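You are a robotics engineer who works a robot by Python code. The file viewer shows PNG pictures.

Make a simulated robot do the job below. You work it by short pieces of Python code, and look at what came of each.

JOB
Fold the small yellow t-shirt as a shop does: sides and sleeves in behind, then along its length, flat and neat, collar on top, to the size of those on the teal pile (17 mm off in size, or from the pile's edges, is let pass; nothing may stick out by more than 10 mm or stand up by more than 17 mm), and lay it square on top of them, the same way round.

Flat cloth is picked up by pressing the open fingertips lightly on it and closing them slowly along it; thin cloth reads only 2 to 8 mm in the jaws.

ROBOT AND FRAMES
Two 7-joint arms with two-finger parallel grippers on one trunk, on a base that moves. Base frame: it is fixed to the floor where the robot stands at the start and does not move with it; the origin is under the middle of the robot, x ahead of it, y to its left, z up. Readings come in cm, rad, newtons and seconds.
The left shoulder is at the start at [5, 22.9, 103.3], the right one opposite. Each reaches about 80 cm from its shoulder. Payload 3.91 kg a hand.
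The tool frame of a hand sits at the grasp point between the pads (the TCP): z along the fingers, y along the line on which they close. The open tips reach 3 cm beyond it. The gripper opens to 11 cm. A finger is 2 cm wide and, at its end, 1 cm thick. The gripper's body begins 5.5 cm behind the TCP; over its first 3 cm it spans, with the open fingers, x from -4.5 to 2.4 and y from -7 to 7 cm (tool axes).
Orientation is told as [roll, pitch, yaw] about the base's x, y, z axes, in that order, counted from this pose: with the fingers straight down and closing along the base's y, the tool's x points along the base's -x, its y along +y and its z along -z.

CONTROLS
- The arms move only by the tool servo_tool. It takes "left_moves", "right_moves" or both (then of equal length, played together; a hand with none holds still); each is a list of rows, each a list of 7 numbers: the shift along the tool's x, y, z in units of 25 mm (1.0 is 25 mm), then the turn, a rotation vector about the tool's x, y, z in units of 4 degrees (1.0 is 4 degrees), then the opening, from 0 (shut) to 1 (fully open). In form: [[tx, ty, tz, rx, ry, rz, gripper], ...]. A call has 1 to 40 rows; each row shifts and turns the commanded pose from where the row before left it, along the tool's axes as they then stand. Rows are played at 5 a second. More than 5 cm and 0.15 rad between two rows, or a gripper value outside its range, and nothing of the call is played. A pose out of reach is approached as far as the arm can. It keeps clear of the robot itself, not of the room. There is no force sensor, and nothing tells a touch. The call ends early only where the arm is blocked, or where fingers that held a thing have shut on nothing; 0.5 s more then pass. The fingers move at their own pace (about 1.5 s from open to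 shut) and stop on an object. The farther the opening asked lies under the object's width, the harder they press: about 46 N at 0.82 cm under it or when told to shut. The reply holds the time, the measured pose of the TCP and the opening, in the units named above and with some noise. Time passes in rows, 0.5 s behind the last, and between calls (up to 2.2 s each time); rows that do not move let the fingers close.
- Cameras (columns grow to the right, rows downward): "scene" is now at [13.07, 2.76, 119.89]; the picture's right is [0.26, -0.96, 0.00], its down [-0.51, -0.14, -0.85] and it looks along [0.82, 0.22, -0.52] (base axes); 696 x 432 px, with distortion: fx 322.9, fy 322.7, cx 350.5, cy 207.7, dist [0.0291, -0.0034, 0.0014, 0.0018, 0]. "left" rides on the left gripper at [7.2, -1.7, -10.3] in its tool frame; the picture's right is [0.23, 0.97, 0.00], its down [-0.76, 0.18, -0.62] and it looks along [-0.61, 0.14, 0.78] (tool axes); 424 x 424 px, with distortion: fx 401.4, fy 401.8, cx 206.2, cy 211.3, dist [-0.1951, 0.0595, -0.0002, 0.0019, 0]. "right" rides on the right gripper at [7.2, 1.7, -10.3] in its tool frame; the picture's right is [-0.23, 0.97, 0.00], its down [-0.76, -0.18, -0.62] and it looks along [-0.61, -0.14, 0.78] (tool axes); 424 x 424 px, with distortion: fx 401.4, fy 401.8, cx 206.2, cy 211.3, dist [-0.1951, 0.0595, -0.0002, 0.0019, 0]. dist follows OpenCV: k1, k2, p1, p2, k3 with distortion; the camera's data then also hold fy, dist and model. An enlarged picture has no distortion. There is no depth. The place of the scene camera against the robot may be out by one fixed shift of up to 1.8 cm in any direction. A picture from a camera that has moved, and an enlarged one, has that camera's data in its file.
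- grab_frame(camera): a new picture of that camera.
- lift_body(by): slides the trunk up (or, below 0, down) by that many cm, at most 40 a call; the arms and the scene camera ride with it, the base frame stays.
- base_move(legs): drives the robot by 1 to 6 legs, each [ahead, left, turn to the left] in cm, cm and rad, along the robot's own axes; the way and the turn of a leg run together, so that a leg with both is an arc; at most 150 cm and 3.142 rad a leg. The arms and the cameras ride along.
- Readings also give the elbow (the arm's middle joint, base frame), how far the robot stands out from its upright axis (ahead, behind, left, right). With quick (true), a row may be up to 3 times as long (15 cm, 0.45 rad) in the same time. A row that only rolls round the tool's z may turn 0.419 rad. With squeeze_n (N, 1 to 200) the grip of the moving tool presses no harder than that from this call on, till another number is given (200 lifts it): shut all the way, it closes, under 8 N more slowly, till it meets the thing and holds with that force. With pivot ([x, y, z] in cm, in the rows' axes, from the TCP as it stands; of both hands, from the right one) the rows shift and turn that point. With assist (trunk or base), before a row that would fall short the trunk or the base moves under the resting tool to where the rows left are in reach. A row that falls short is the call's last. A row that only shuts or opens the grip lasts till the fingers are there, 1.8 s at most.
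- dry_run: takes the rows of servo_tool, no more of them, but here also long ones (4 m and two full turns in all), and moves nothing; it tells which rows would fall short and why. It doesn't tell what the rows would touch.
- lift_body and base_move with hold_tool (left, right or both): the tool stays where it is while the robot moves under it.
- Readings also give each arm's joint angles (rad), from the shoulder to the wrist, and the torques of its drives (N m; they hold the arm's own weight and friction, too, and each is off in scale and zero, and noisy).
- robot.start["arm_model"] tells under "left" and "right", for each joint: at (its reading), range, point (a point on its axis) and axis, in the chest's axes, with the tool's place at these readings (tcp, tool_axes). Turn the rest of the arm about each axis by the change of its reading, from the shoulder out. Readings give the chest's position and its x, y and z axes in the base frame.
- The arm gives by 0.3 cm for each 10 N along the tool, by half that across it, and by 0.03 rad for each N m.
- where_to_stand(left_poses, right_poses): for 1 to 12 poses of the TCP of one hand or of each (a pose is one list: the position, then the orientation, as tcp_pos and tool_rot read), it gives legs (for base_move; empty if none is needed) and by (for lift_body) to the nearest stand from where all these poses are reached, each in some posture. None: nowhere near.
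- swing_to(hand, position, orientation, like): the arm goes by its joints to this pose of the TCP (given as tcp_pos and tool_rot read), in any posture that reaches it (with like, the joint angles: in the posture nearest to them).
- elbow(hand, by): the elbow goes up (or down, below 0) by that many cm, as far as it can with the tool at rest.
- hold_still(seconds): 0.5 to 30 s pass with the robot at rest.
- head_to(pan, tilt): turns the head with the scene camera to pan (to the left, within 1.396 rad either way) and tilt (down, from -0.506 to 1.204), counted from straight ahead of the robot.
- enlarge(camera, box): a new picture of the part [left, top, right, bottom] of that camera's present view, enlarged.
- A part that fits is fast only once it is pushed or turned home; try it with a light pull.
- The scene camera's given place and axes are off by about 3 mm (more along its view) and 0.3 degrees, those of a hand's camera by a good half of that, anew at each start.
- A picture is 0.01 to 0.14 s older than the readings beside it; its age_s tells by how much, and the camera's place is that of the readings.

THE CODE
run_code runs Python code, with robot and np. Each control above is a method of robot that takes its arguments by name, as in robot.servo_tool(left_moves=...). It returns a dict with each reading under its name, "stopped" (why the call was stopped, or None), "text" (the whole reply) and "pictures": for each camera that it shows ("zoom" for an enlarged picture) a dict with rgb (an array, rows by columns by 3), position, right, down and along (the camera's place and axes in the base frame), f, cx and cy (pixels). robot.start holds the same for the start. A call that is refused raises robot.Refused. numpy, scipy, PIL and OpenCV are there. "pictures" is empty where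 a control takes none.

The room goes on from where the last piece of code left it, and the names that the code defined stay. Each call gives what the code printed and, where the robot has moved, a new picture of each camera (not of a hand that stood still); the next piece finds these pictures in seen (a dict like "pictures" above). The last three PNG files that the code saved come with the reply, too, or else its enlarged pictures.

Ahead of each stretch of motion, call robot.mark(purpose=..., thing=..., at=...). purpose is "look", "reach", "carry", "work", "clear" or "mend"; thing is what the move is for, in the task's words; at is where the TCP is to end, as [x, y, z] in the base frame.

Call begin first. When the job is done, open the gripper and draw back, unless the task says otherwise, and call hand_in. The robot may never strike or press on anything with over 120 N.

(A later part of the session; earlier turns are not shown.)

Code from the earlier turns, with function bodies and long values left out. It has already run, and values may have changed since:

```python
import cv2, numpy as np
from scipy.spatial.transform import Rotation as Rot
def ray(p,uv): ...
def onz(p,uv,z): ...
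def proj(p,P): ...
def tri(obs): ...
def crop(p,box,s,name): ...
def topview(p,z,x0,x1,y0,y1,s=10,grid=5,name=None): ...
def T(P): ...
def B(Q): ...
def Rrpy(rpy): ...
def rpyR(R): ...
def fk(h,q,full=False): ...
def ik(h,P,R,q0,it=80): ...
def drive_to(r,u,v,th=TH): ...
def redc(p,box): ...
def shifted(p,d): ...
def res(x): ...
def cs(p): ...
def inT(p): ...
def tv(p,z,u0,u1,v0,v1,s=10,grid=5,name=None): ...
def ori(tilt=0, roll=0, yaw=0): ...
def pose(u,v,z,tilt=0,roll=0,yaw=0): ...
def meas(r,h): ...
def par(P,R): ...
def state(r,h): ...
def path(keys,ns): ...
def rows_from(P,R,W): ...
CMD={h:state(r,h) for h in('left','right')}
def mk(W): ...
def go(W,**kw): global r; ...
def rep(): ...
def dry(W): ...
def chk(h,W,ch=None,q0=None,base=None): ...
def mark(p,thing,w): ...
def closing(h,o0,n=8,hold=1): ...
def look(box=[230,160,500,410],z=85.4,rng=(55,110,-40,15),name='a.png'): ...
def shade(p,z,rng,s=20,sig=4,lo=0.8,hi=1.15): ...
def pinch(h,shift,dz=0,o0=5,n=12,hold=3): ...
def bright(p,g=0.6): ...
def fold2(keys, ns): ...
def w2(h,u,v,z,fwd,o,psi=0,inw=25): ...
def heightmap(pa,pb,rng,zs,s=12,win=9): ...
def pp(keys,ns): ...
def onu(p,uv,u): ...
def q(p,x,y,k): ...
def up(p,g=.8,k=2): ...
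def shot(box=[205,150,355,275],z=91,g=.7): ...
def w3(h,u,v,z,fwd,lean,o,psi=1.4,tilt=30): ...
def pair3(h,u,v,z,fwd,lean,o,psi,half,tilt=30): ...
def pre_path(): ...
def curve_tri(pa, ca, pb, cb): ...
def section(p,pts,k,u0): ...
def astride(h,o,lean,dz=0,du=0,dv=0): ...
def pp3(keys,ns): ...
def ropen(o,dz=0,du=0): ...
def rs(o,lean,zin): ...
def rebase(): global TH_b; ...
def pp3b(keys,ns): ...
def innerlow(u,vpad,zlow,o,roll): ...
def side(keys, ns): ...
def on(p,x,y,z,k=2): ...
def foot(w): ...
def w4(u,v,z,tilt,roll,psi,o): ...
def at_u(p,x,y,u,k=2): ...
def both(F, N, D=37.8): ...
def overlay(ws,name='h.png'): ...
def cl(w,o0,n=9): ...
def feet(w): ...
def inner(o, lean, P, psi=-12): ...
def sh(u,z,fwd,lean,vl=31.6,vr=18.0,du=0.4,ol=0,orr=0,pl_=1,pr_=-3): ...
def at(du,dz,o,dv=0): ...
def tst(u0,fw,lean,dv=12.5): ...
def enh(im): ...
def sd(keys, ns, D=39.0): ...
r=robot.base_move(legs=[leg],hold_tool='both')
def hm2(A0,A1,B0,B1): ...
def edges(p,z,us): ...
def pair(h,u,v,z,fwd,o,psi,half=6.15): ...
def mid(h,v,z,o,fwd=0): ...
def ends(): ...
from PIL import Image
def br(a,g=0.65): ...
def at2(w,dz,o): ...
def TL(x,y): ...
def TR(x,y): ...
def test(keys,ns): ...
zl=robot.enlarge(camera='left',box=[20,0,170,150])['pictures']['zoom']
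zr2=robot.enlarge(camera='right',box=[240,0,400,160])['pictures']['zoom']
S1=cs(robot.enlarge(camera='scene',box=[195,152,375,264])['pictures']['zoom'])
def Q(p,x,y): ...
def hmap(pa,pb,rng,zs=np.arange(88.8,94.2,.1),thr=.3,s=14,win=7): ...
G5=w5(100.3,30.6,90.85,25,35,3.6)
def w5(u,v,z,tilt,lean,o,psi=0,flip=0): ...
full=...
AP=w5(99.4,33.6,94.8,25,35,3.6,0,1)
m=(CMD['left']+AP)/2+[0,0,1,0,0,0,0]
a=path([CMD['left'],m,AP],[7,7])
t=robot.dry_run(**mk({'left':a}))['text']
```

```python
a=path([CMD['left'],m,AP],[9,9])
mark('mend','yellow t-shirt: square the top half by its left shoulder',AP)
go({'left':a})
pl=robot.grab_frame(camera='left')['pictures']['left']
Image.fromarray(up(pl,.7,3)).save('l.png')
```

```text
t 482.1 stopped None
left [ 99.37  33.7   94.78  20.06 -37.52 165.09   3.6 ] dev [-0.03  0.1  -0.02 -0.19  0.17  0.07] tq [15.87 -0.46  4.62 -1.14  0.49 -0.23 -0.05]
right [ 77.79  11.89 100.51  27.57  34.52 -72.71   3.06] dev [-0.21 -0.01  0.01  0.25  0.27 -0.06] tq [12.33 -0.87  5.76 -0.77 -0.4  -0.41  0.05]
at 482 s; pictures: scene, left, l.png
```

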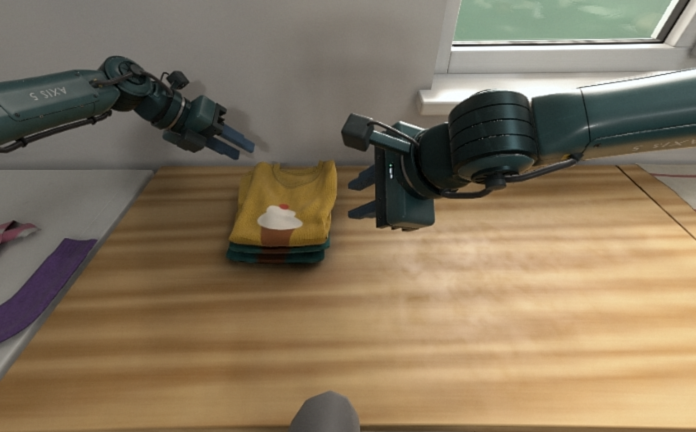

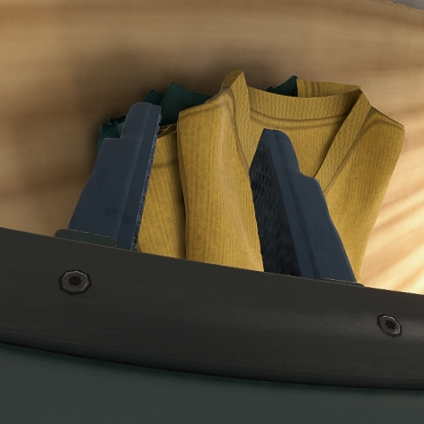

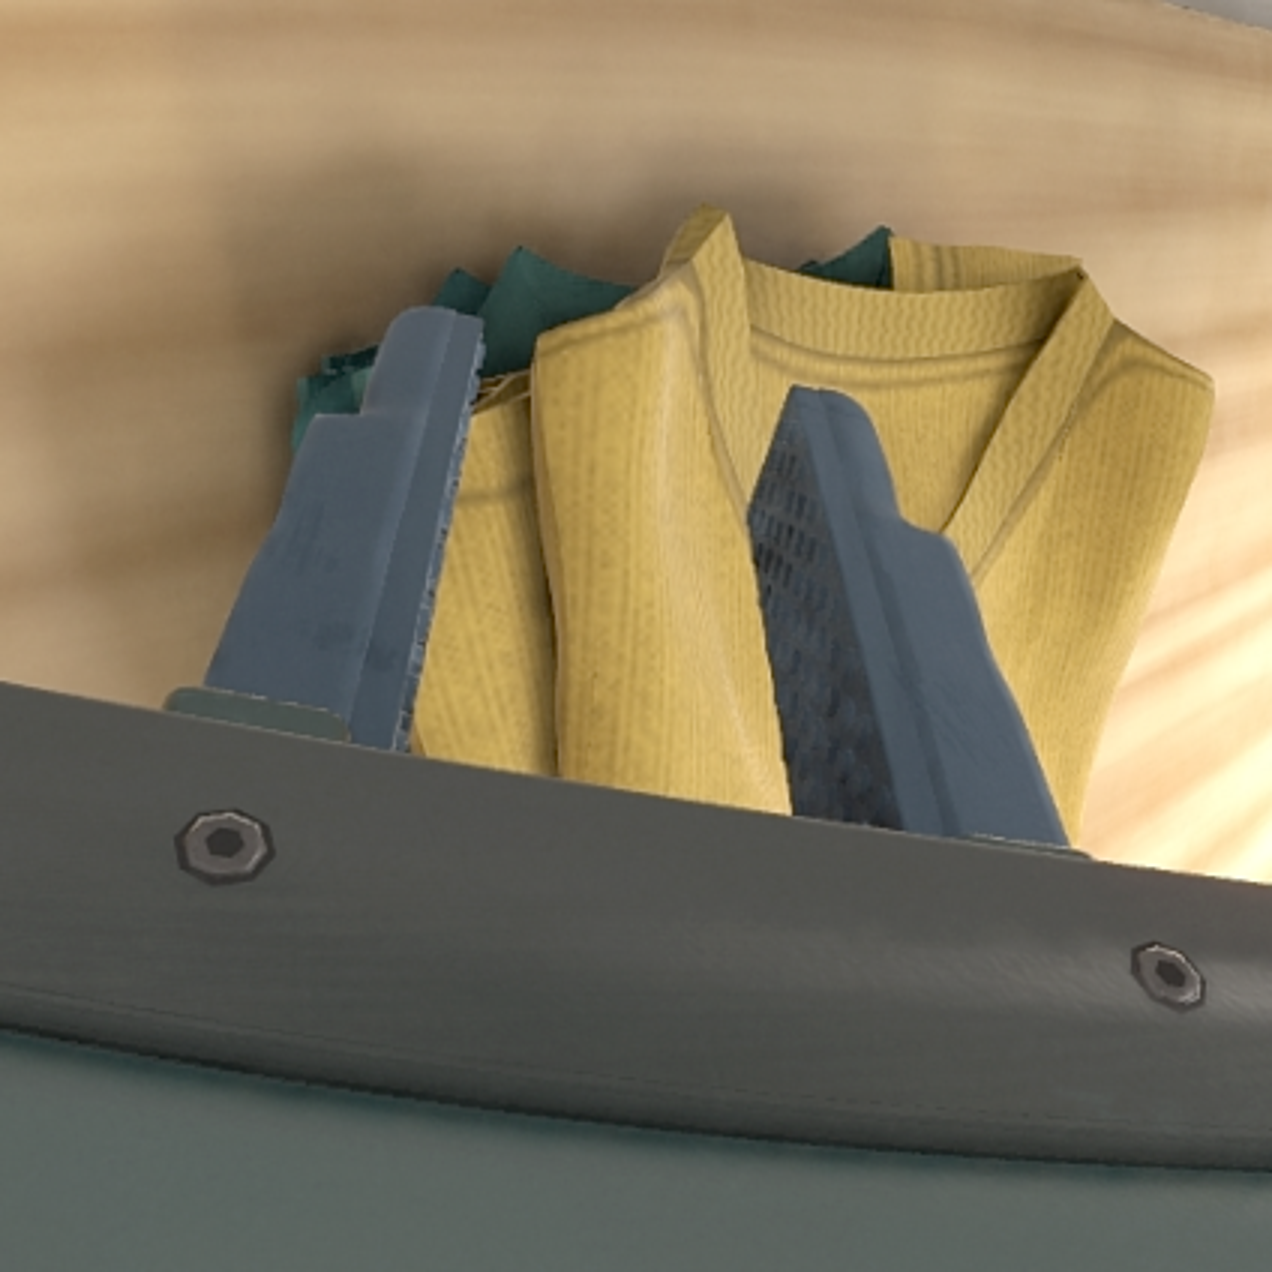

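```python
pA=pl
def PA(x,y): return q(pA,x,y,3)
print('cam',T(np.array(pA['position'])))
F=[('L collar tip',[PA(715,205),Q(zl,93,42)]),('L collar tip',[PA(715,205),Q(S1,653,85)]),('L collar seam',[PA(690,265),Q(zl,103,103)]),('L shoulder outer',[PA(538,338),Q(zl,85,310)]),('L shoulder top',[PA(625,305),Q(zl,62,200)]),('L shoulder top',[PA(625,305),Q(S1,520,76)]),
('R collar tip',[PA(1082,268),Q(S1,962,61)]),('R collar tip',[PA(1082,268),Q(zr2,1601-848,177)]),('R collar seam',[PA(1113,318),Q(S1,992,74)]),('R shoulder',[PA(1213,380),Q(S1,1074,66)]),('R shoulder',[PA(1213,380),Q(zr2,1608-848,345)]),
('hem edge',[PA(530,392),Q(zl,180,335)]),('hem seam',[PA(530,485),Q(zl,240,338)])]
for n,obs in F:
    X,e=tri(obs);print(n,np.round(T(X),1),np.round(e,1))
for n,a,zs in [('hem far edge',(528,375),(89.3,90,90.6)),('hem far edge out',(480,382),(89.3,90,90.6)),('hem top ply',(528,395),(90.3,90.6)),('flap R corner',(890,237),(89.3,89.8,90.3)),('flap R',(1075,258),(90,91)),('pile collar L',(519,246),(88.2,88.5)),('pile collar R',(884,226),(88.2,88.5)),('pile shoulder L',(300,380),(87.6,88.2)),('back collar',(880,290),(90,90.5,91)),('loop outer',(535,400),(90.8,91.3))]:
    print(n,[np.round(T(onz(pA,PA(*a)[1],z)[0]),1).tolist() for z in zs])
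```

```text
cam [101.75  42.67 106.86]
L collar tip [102.4  27.9  90.2] [2.1 4.2]
L collar tip [102.3  28.1  90.2] [0.1 0.2]
L collar seam [101.3  29.   90.7] [1.1 2.2]
L shoulder outer [100.4  32.5  91.3] [2.2 3.7]
L shoulder top [100.8  31.   91.6] [3.2 5.8]
L shoulder top [100.8  31.2  91.6] [0.5 0.5]
R collar tip [101.1  19.1  92. ] [1.  1.2]
R collar tip [101.   19.1  91.9] [2.3 4.5]
R collar seam [100.   18.3  92.3] [0.8 1. ]
R shoulder [98.6 15.9 93.6] [1.6 2.1]
R shoulder [98.5 16.  93.5] [2.8 6.2]
hem edge [99.4 32.3 90.4] [1.9 3.1]
hem seam [97.9 32.4 90.5] [0.3 0.4]
hem far edge [[99.6, 31.6, 89.3], [99.6, 32.0, 90.0], [99.7, 32.4, 90.6]]
hem far edge out [[99.5, 32.5, 89.3], [99.6, 32.9, 90.0], [99.7, 33.3, 90.6]]
hem top ply [[99.4, 32.2, 90.3], [99.4, 32.4, 90.6]]
flap R corner [[101.7, 22.3, 89.3], [101.7, 22.9, 89.8], [101.7, 23.5, 90.3]]
flap R [[101.3, 16.3, 90.0], [101.3, 17.8, 91.0]]
pile collar L [[101.7, 30.9, 88.2], [101.7, 31.1, 88.5]]
pile collar R [[102.0, 21.3, 88.2], [102.0, 21.6, 88.5]]
pile shoulder L [[99.7, 35.0, 87.6], [99.8, 35.2, 88.2]]
back collar [[100.7, 23.4, 90.0], [100.7, 24.0, 90.5], [100.7, 24.6, 91.0]]
loop outer [[99.3, 32.4, 90.8], [99.4, 32.7, 91.3]]
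at 482 s; pictures: none, as the robot has not moved
```

```python
G0=w5(100.25,30.75,91.15,25,35,3.6,0,1);G1=w5(100.5,31.35,90.65,25,35,0,0,1)
pre=w5(99.95,31.9,92.4,25,35,3.6,0,1)
a=path([CMD['left'],pre,G0],[3,3])
b=[]
for f,o in((.2,3.0),(.4,2.4),(.6,1.8),(.8,1.3),(1,0),(1,0)):
    w=G0+(G1-G0)*f;w[6]=o;b.append(w)
rows=np.vstack([a,b])
print(np.round(feet(G0),1))
t=robot.dry_run(**mk({'left':rows}))['text'];print(t)
if 'every row' in t:
    mark('mend','yellow t-shirt: pinch the left shoulder',G1)
    go({'left':rows},squeeze_n=15)
    pl=robot.grab_frame(camera='left')['pictures']['left']
    Image.fromarray(up(pl,.7,3)[:900]).save('l.png')
    S2=cs(robot.enlarge(camera='scene',box=[195,140,375,252])['pictures']['zoom'])
    Image.fromarray(bright(S2,.6)).resize((1392,868),Image.BICUBIC).save('a.png')
```

```text
[[ 99.8  32.2  89.8]
 [101.6  32.2  90.6]
 [101.8  33.   90.1]
 [100.   33.   89.3]
 [ 98.9  29.3  91.7]
 [100.7  29.3  92.5]
 [100.5  28.5  93. ]
 [ 98.7  28.5  92.2]]
every row is in reach
t 484.9 stopped None
left [100.43  31.37  90.65  20.09 -37.76 165.14   1.22] dev [-0.07  0.02  0.   -0.16 -0.07  0.11] tq [16.57 -0.19  4.45 -0.81  0.52 -0.14 -0.01]
right [ 77.79  11.88 100.51  27.57  34.52 -72.71   3.06] dev [-0.21 -0.02  0.01  0.25  0.27 -0.06] tq [12.39 -1.07  5.56 -0.72 -0.38 -0.4   0.08]
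at 485 s; pictures: scene, left, l.png, a.png
```

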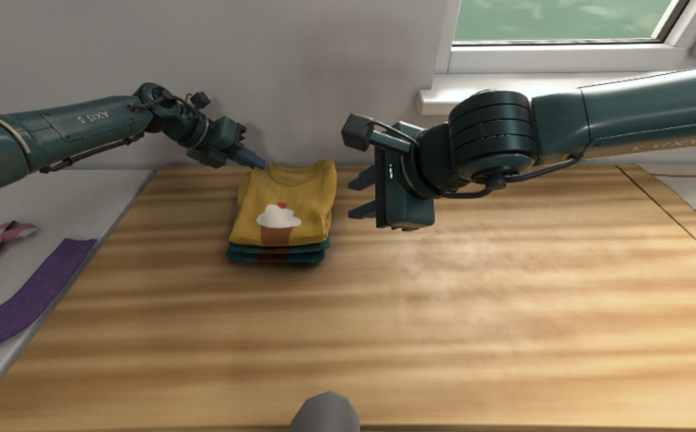

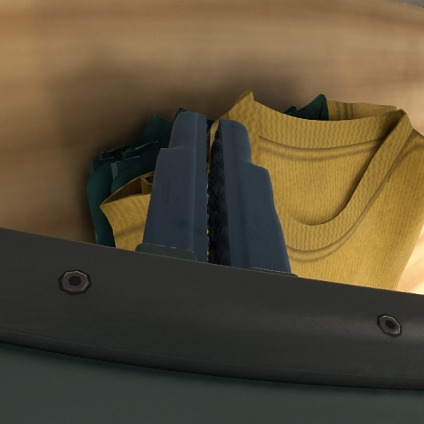

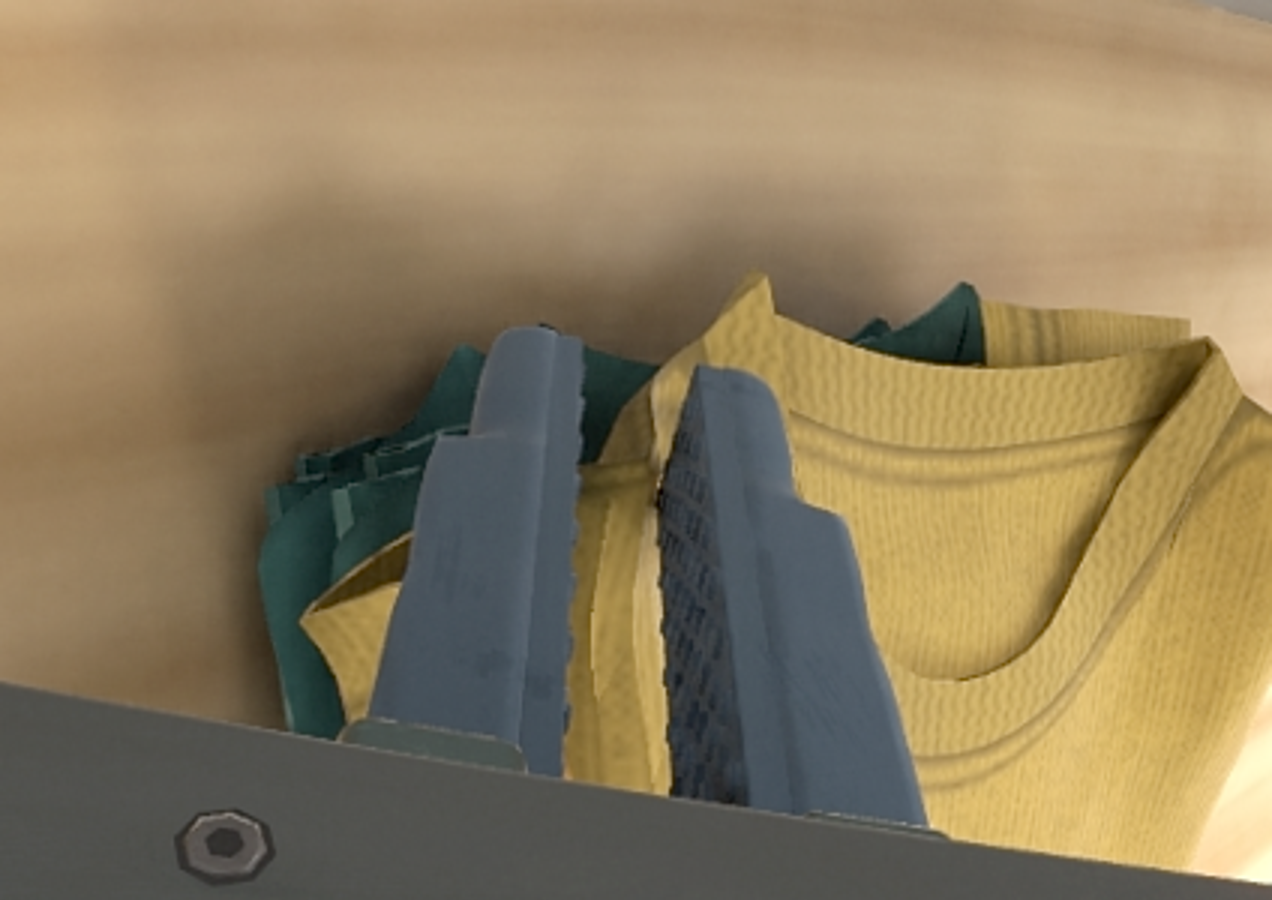

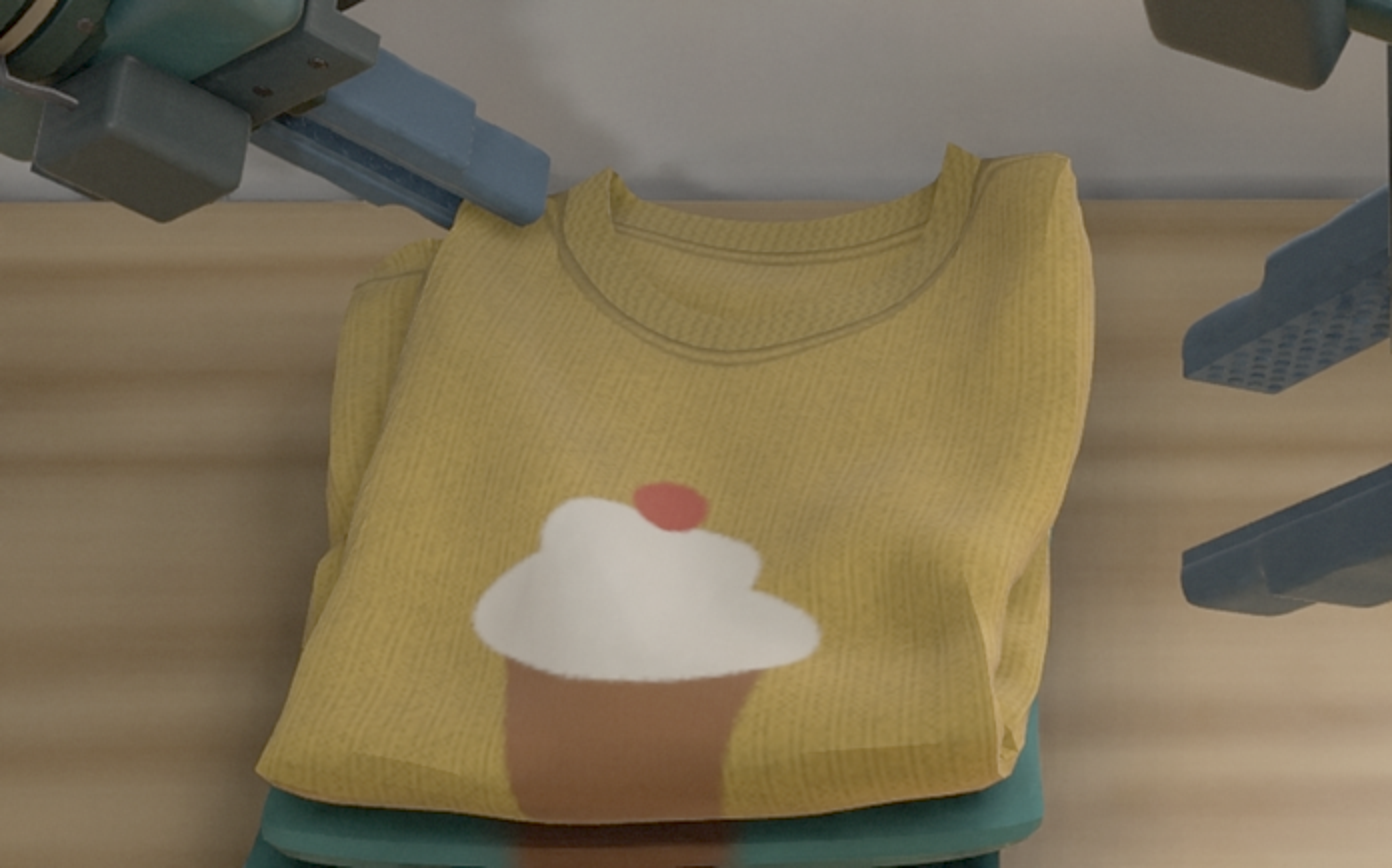

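```python
r=robot.hold_still(seconds=0.5);rep()
z=robot.enlarge(camera='left',box=[110,70,310,270])['pictures']['zoom']
Image.fromarray(up(z,.6,2)).save('l.png')
S2=cs(robot.enlarge(camera='scene',box=[225,145,305,195])['pictures']['zoom'])
Image.fromarray(bright(S2,.6)).resize((1392,868),Image.BICUBIC).save('a.png')
```

```text
t 486.6 stopped None
left [100.41  31.43  90.64  20.1  -37.6  165.15   0.34] dev [-0.09  0.08 -0.01 -0.15  0.09  0.12] tq [16.88  0.18  3.86 -0.63  0.4  -0.27  0.06]
right [ 77.79  11.88 100.51  27.57  34.52 -72.71   3.06] dev [-0.21 -0.02  0.01  0.25  0.27 -0.06] tq [12.43 -0.93  5.57 -0.79 -0.38 -0.38  0.08]
at 487 s; pictures: scene, l.png, a.png
```

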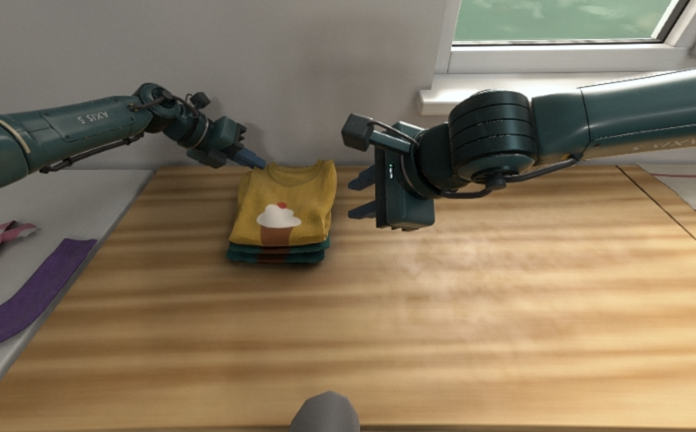

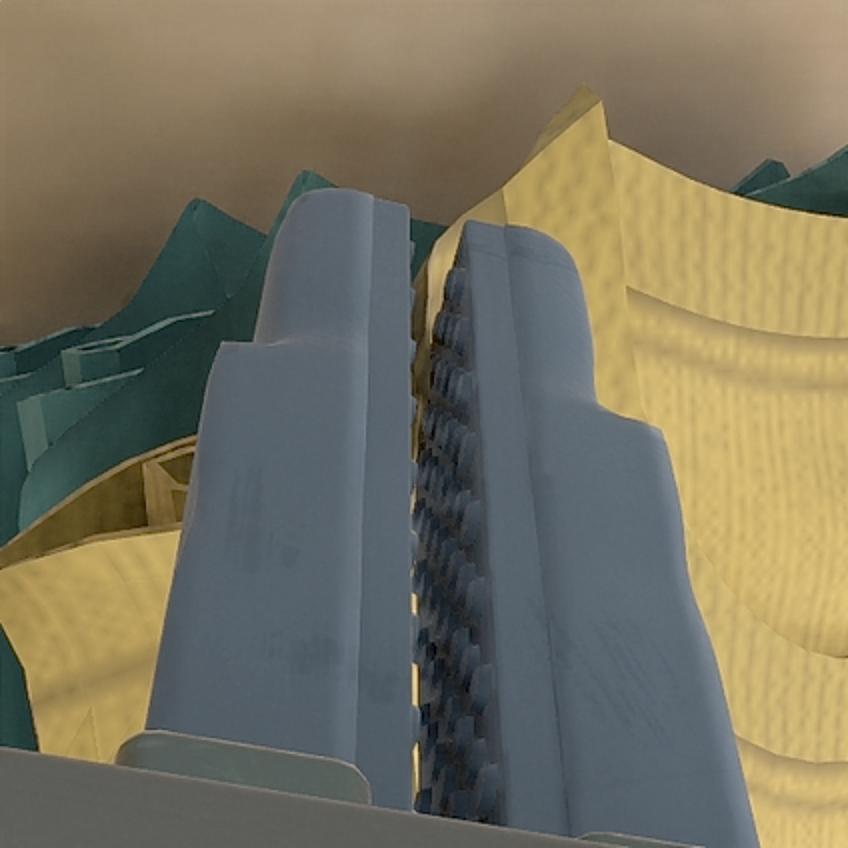

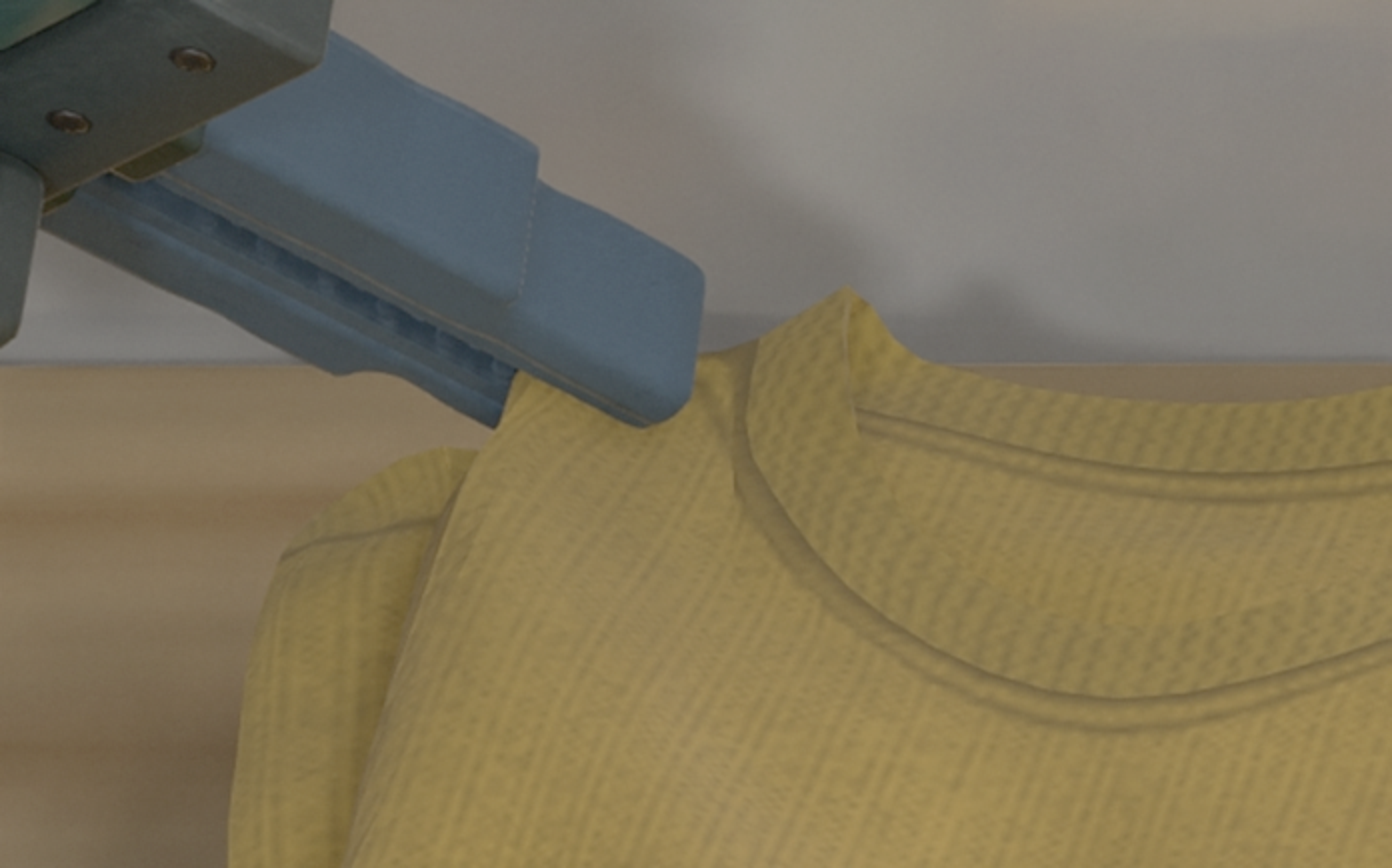

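```python
K=[w5(100.45,31.6,91.6,25,37,0,0,1),w5(100.15,32.5,92.05,25,41,0,0,1),w5(99.85,33.3,92.0,25,45,0,0,1)]
rows=path([CMD['left']]+K,[2,3,3])
t=robot.dry_run(**mk({'left':rows}))['text'];print(t);print(np.round(feet(rows[-1]),1))
if 'every row' in t:
    mark('mend','yellow t-shirt: square the top half by its left shoulder',rows[-1])
    go({'left':rows})
    Z=shot([205,150,355,275],91)
```

```text
every row is in reach
[[ 98.9  33.3  91.6]
 [100.8  33.3  92.4]
 [101.1  34.   91.8]
 [ 99.2  34.   90.9]
 [ 98.9  33.3  91.6]
 [100.8  33.3  92.4]
 [100.5  32.6  93.1]
 [ 98.6  32.6  92.2]]
t 489.1 stopped None
left [ 99.75  33.33  92.    17.31 -47.84 161.78   0.34] dev [-0.1   0.03 -0.   -0.08 -0.02  0.03] tq [16.54  0.17  3.82 -0.14  0.69 -0.03 -0.04]
right [ 77.79  11.87 100.51  27.57  34.52 -72.71   3.06] dev [-0.21 -0.03  0.01  0.25  0.27 -0.06] tq [12.52 -1.13  5.69 -0.9  -0.37 -0.39  0.06]
at 489 s; pictures: scene, left, b.png, a.png
```

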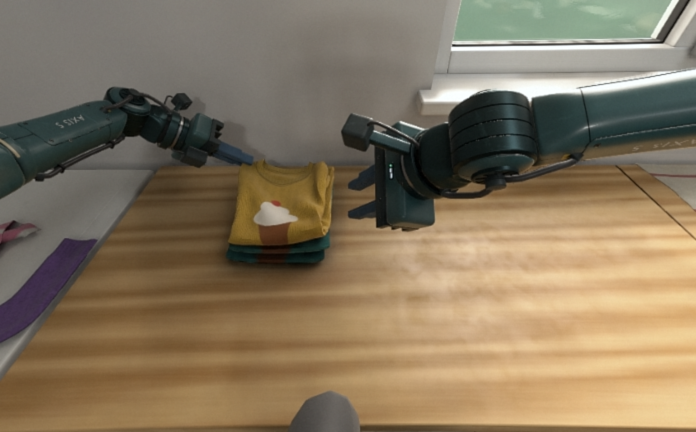

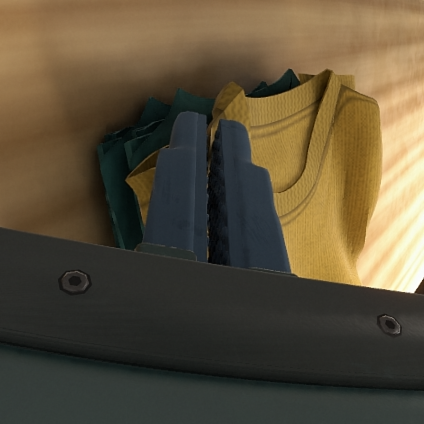

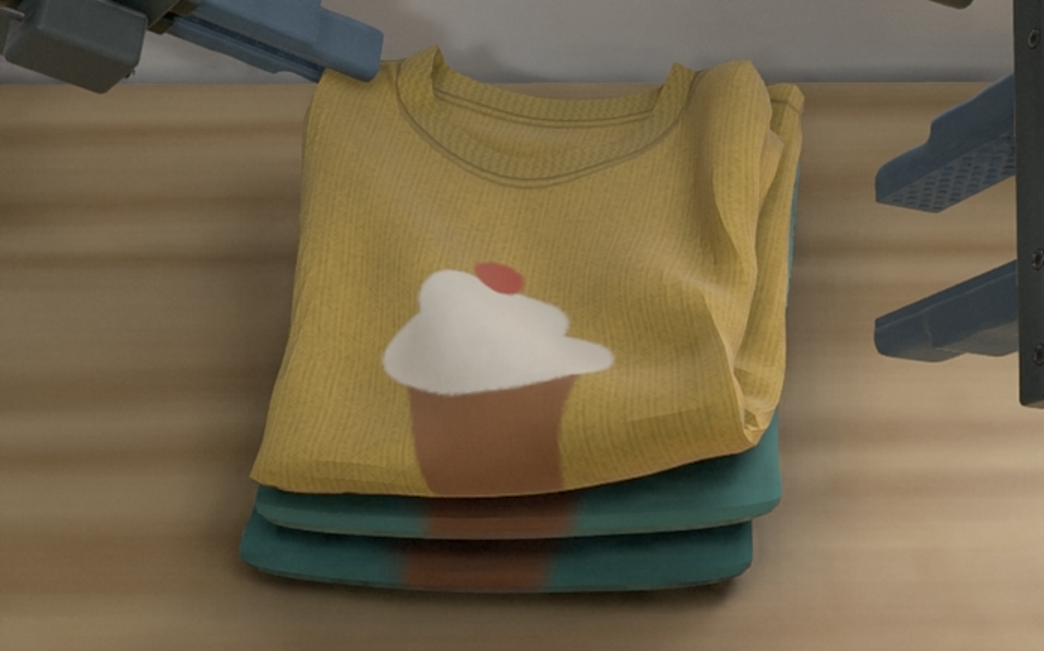

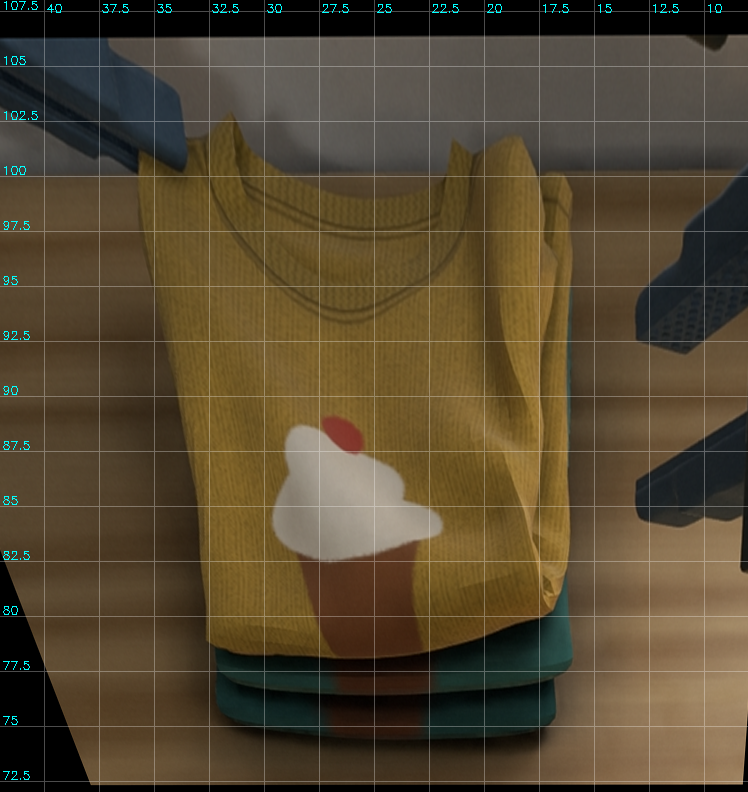

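```python
zr=robot.enlarge(camera='right',box=[90,0,240,150])['pictures']['zoom']
zr2=robot.enlarge(camera='right',box=[240,0,400,160])['pictures']['zoom']
Image.fromarray(np.hstack([up(zr,.8,2),up(zr2,.8,2)])).save('r.png')
S1=cs(robot.enlarge(camera='scene',box=[195,152,375,264])['pictures']['zoom'])
Image.fromarray(bright(S1,.6)).resize((1392,868),Image.BICUBIC).save('a.png')
zl=robot.enlarge(camera='left',box=[190,50,424,284])['pictures']['zoom']
Image.fromarray(up(zl,.7,2)).save('l.png')
```

```text
at 490 s; pictures: r.png, a.png, l.png
```

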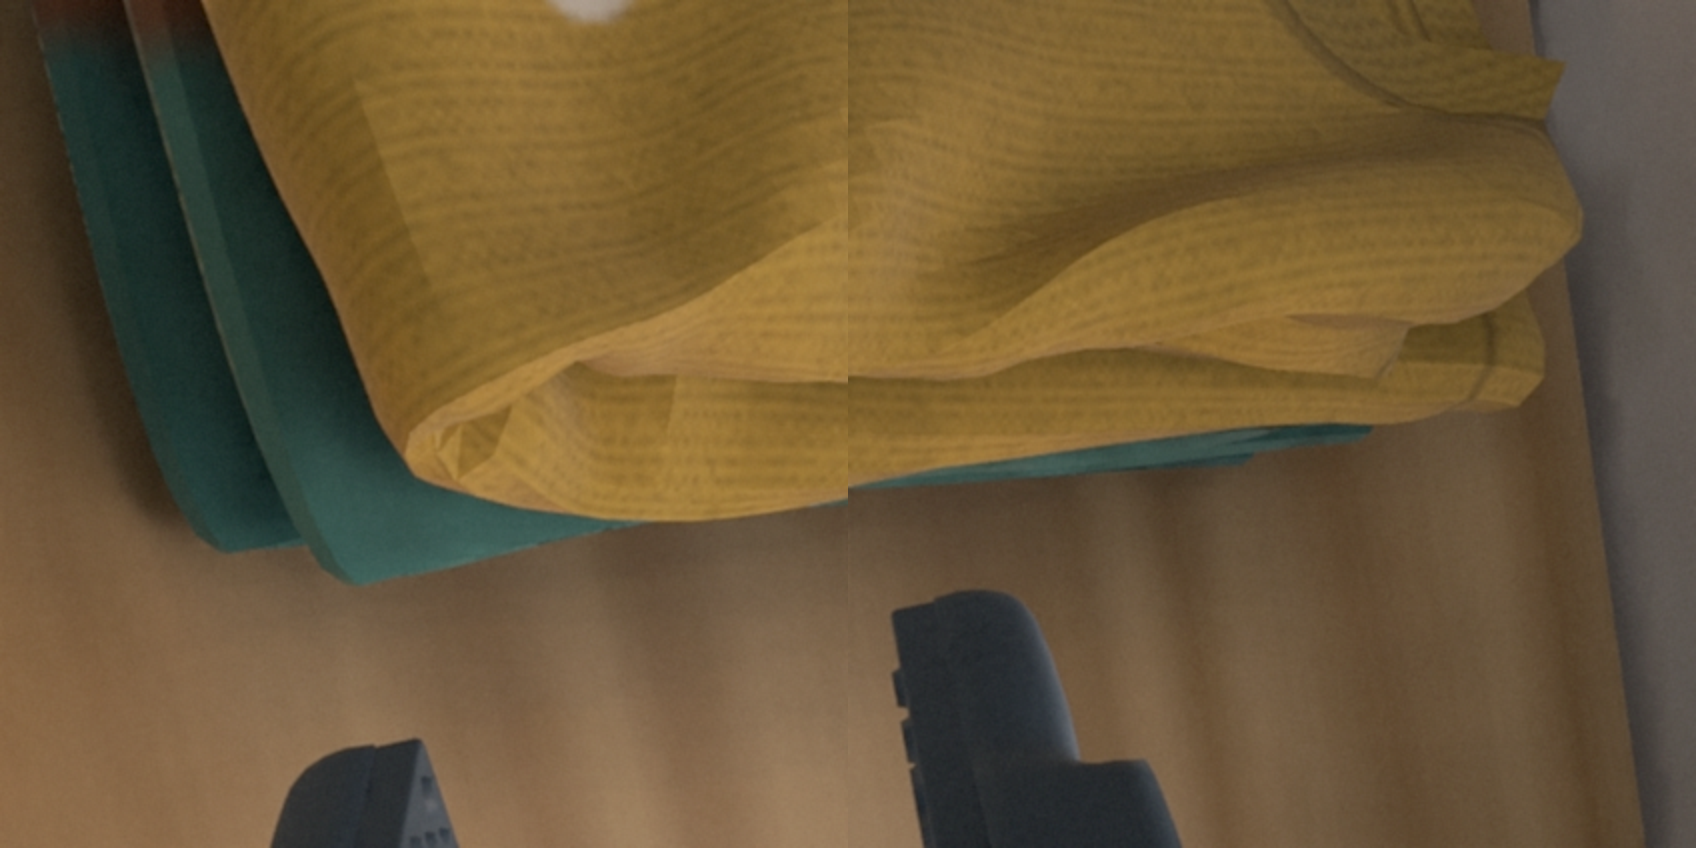

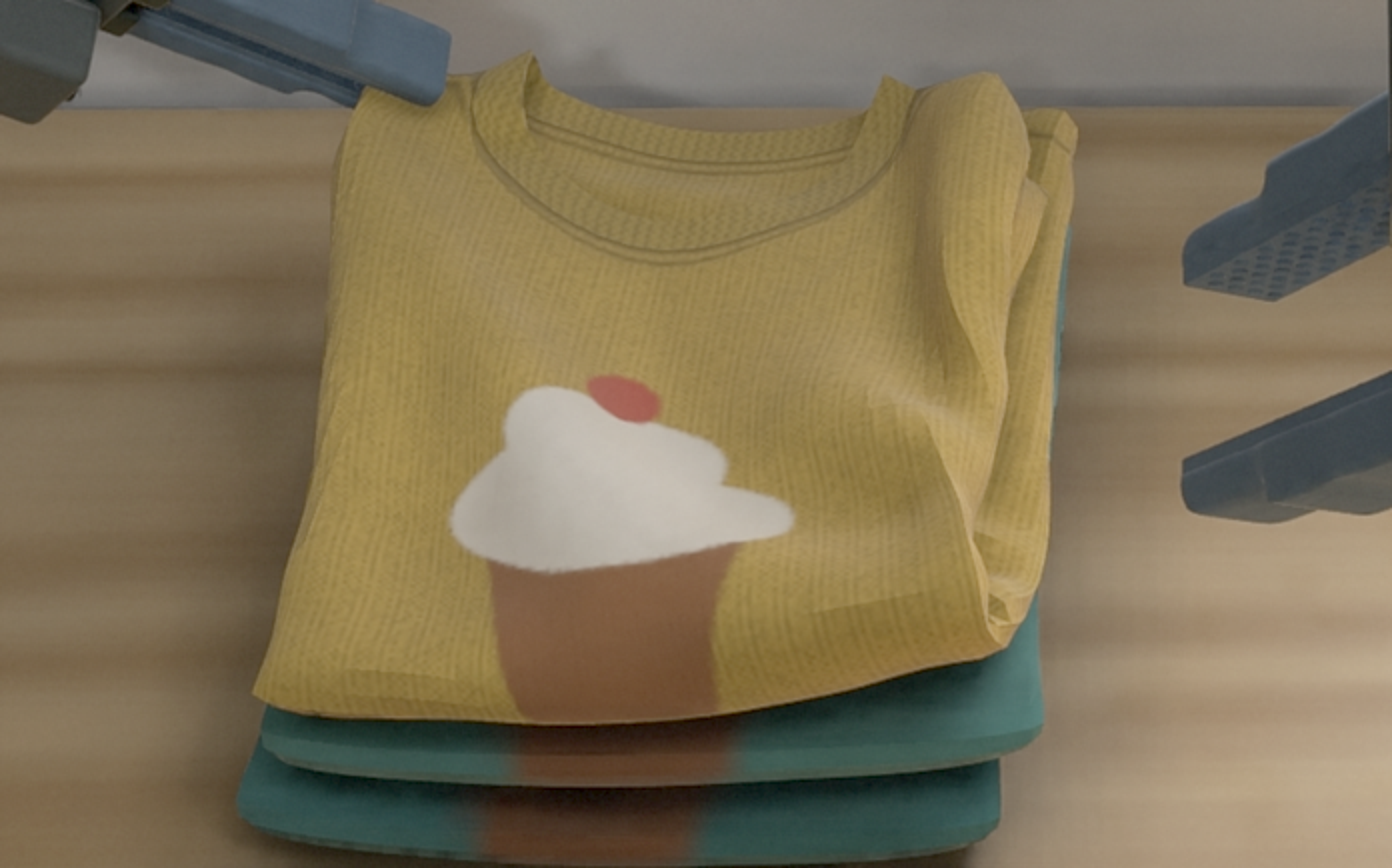

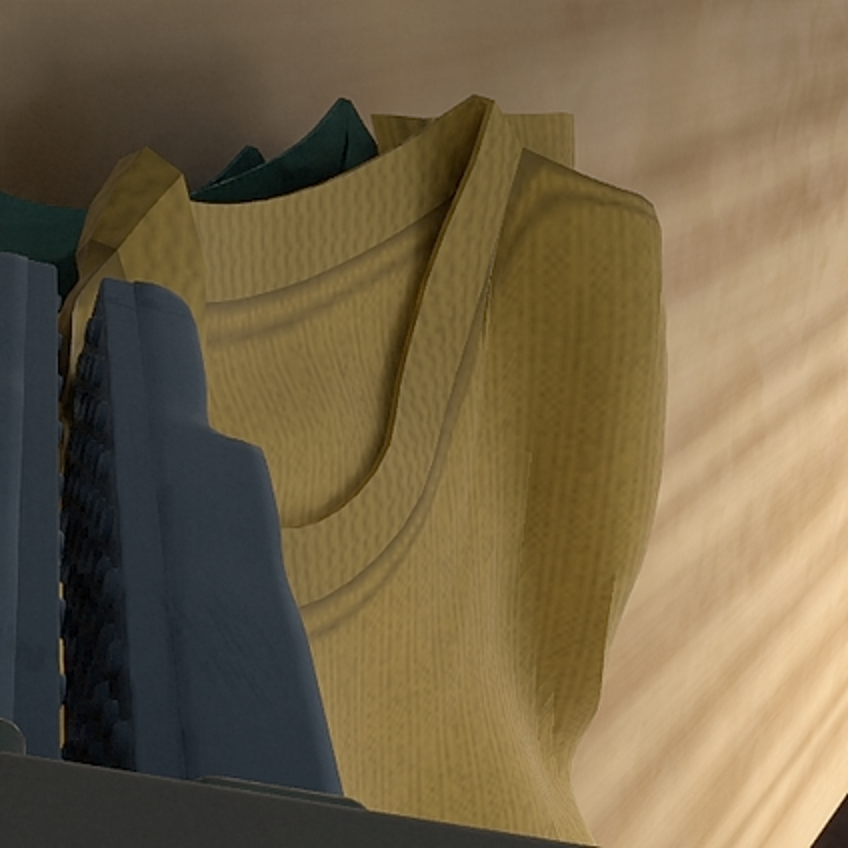

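```python
F=[('R collar tip',[Q(S1,886,75),Q(zr2,1563-848,62),Q(zl,484,97)]),('R collar seam',[Q(S1,914,91),Q(zr2,1546-848,120),Q(zl,523,149)]),('R shoulder',[Q(S1,990,73),Q(zr2,1580-848,215),Q(zl,655,207)]),('R hem corner',[Q(S1,1066,112),Q(zr2,1545-848,360),Q(zl,574,114)]),('R hem seam',[Q(S1,1072,152),Q(zr2,1478-848,398)]),('flap Z tip',[Q(S1,1045,195),Q(zr2,1380-848,375)]),('flap Z top',[Q(S1,1028,178),Q(zr2,1410-848,327)]),('near R corner',[Q(S1,998,645),Q(zr,406,452)]),('cream R',[Q(S1,794,518),Q(zr,590,22)]),('kink top',[Q(S1,922,410),Q(zr,848,218)]),('L collar tip',[Q(S1,531,52),Q(zl,148,148)]),('ridge mid',[Q(S1,945,270),Q(zr2,1150-848,222)]),('ridge mid2',[Q(S1,945,270),Q(zl,640,570)]),('ridge low',[Q(S1,985,375),Q(zr2,985-848,330)])]
for n,obs in F:
    X,e=tri(obs);print(n,np.round(T(X),1),np.round(e,1))
for a in [(358,95),(335,175),(322,400),(300,540),(255,692)]: print(a,[np.round(on(S1,*a,z),1).tolist() for z in(90,91,92)])
```

```text
R collar tip [101.8  21.4  90.8] [1.8 4.4 1.3]
R collar seam [100.8  20.4  91.1] [1.5 3.9 2.5]
R shoulder [99.5 18.3 92.6] [0.4 5.7 4.6]
R hem corner [101.1  16.5  90.2] [2.  5.1 3.2]
R hem seam [99.  16.1 90.3] [0.5 1. ]
flap Z tip [96.5 16.7 90.7] [1.9 3.5]
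flap Z top [96.7 17.2 91.2] [0.1 0.3]
near R corner [80.3 17.  91. ] [0.2 0.5]
cream R [83.6 21.7 91.5] [2.1 4.6]
kink top [85.9 18.9 92.6] [2.6 5.7]
L collar tip [101.9  31.2  91.6] [0.2 0.6]
ridge mid [90.  18.6 93.3] [4.3 8.5]
ridge mid2 [92.2 18.6 92.5] [13.5 17.4]
ridge low [87.9 17.6 92. ] [2.3 4.4]
(358, 95) [[102.1, 36.3, 90.0], [100.7, 35.8, 91.0], [99.3, 35.2, 92.0]]
(335, 175) [[98.4, 36.0, 90.0], [97.0, 35.5, 91.0], [95.7, 34.9, 92.0]]
(322, 400) [[89.3, 34.0, 90.0], [88.2, 33.5, 91.0], [87.0, 33.0, 92.0]]
(300, 540) [[84.5, 33.3, 90.0], [83.5, 32.8, 91.0], [82.5, 32.3, 92.0]]
(255, 692) [[79.8, 33.1, 90.0], [78.9, 32.6, 91.0], [78.1, 32.1, 92.0]]
at 490 s; pictures: none, as the robot has not moved
```

```python
def w6(u,v,z,tilt,lean,o,psi=0,flip=-1):
    M=Rot.from_euler('z',psi,degrees=True)*Rot.from_euler('y',-tilt,degrees=True)*Rot.from_euler('x',lean,degrees=True)
    e=M.as_euler('zyx',degrees=True)
    return np.array([u,v,z,-e[1],e[2],e[0]+180*flip,o])
APR=w6(97.8,15.6,96.0,20,35,3.6)
m=(CMD['right']+APR)/2+[0,-0.5,1,0,0,0,0]
a=path([CMD['right'],m,APR],[9,9])
L1=w5(99.3,32.95,91.9,25,45,0,0,1)
b=np.vstack([path([CMD['left'],L1],[5]),np.tile(L1,(13,1))])
ext=path([APR,w6(98.5,18.7,91.9,20,35,3.6),w6(99.5,17.5,92,20,48,0),w6(98.5,13,95,20,48,3)],[3,3,3])
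t=robot.dry_run(**mk({'right':np.vstack([a,ext])}))['text'];print(t)
if 'every row' in t:
    mark('mend','yellow t-shirt: flatten the right shoulder',APR)
    go({'left':b,'right':a})
    pr=robot.grab_frame(camera='right')['pictures']['right']
    Image.fromarray(up(pr,.8,3)[:900]).save('r.png')
    S1=cs(robot.enlarge(camera='scene',box=[195,152,375,264])['pictures']['zoom'])
    Image.fromarray(bright(S1,.6)).resize((1392,868),Image.BICUBIC).save('a.png')
```

```text
every row is in reach
t 494.3 stopped None
left [ 99.2   33.    91.88  17.31 -47.84 161.78   0.34] dev [-0.1   0.05 -0.02 -0.08 -0.02  0.03] tq [16.55  0.56  4.07  0.02  0.69 -0.06  0.  ]
right [  97.58   15.58   96.05   16.39   36.76 -168.39    3.67] dev [-0.22 -0.02  0.05  0.12  0.06 -0.18] tq [18.79 -0.13  4.61  0.17  0.12 -0.6   0.08]
at 495 s; pictures: scene, right, left, r.png, a.png
```

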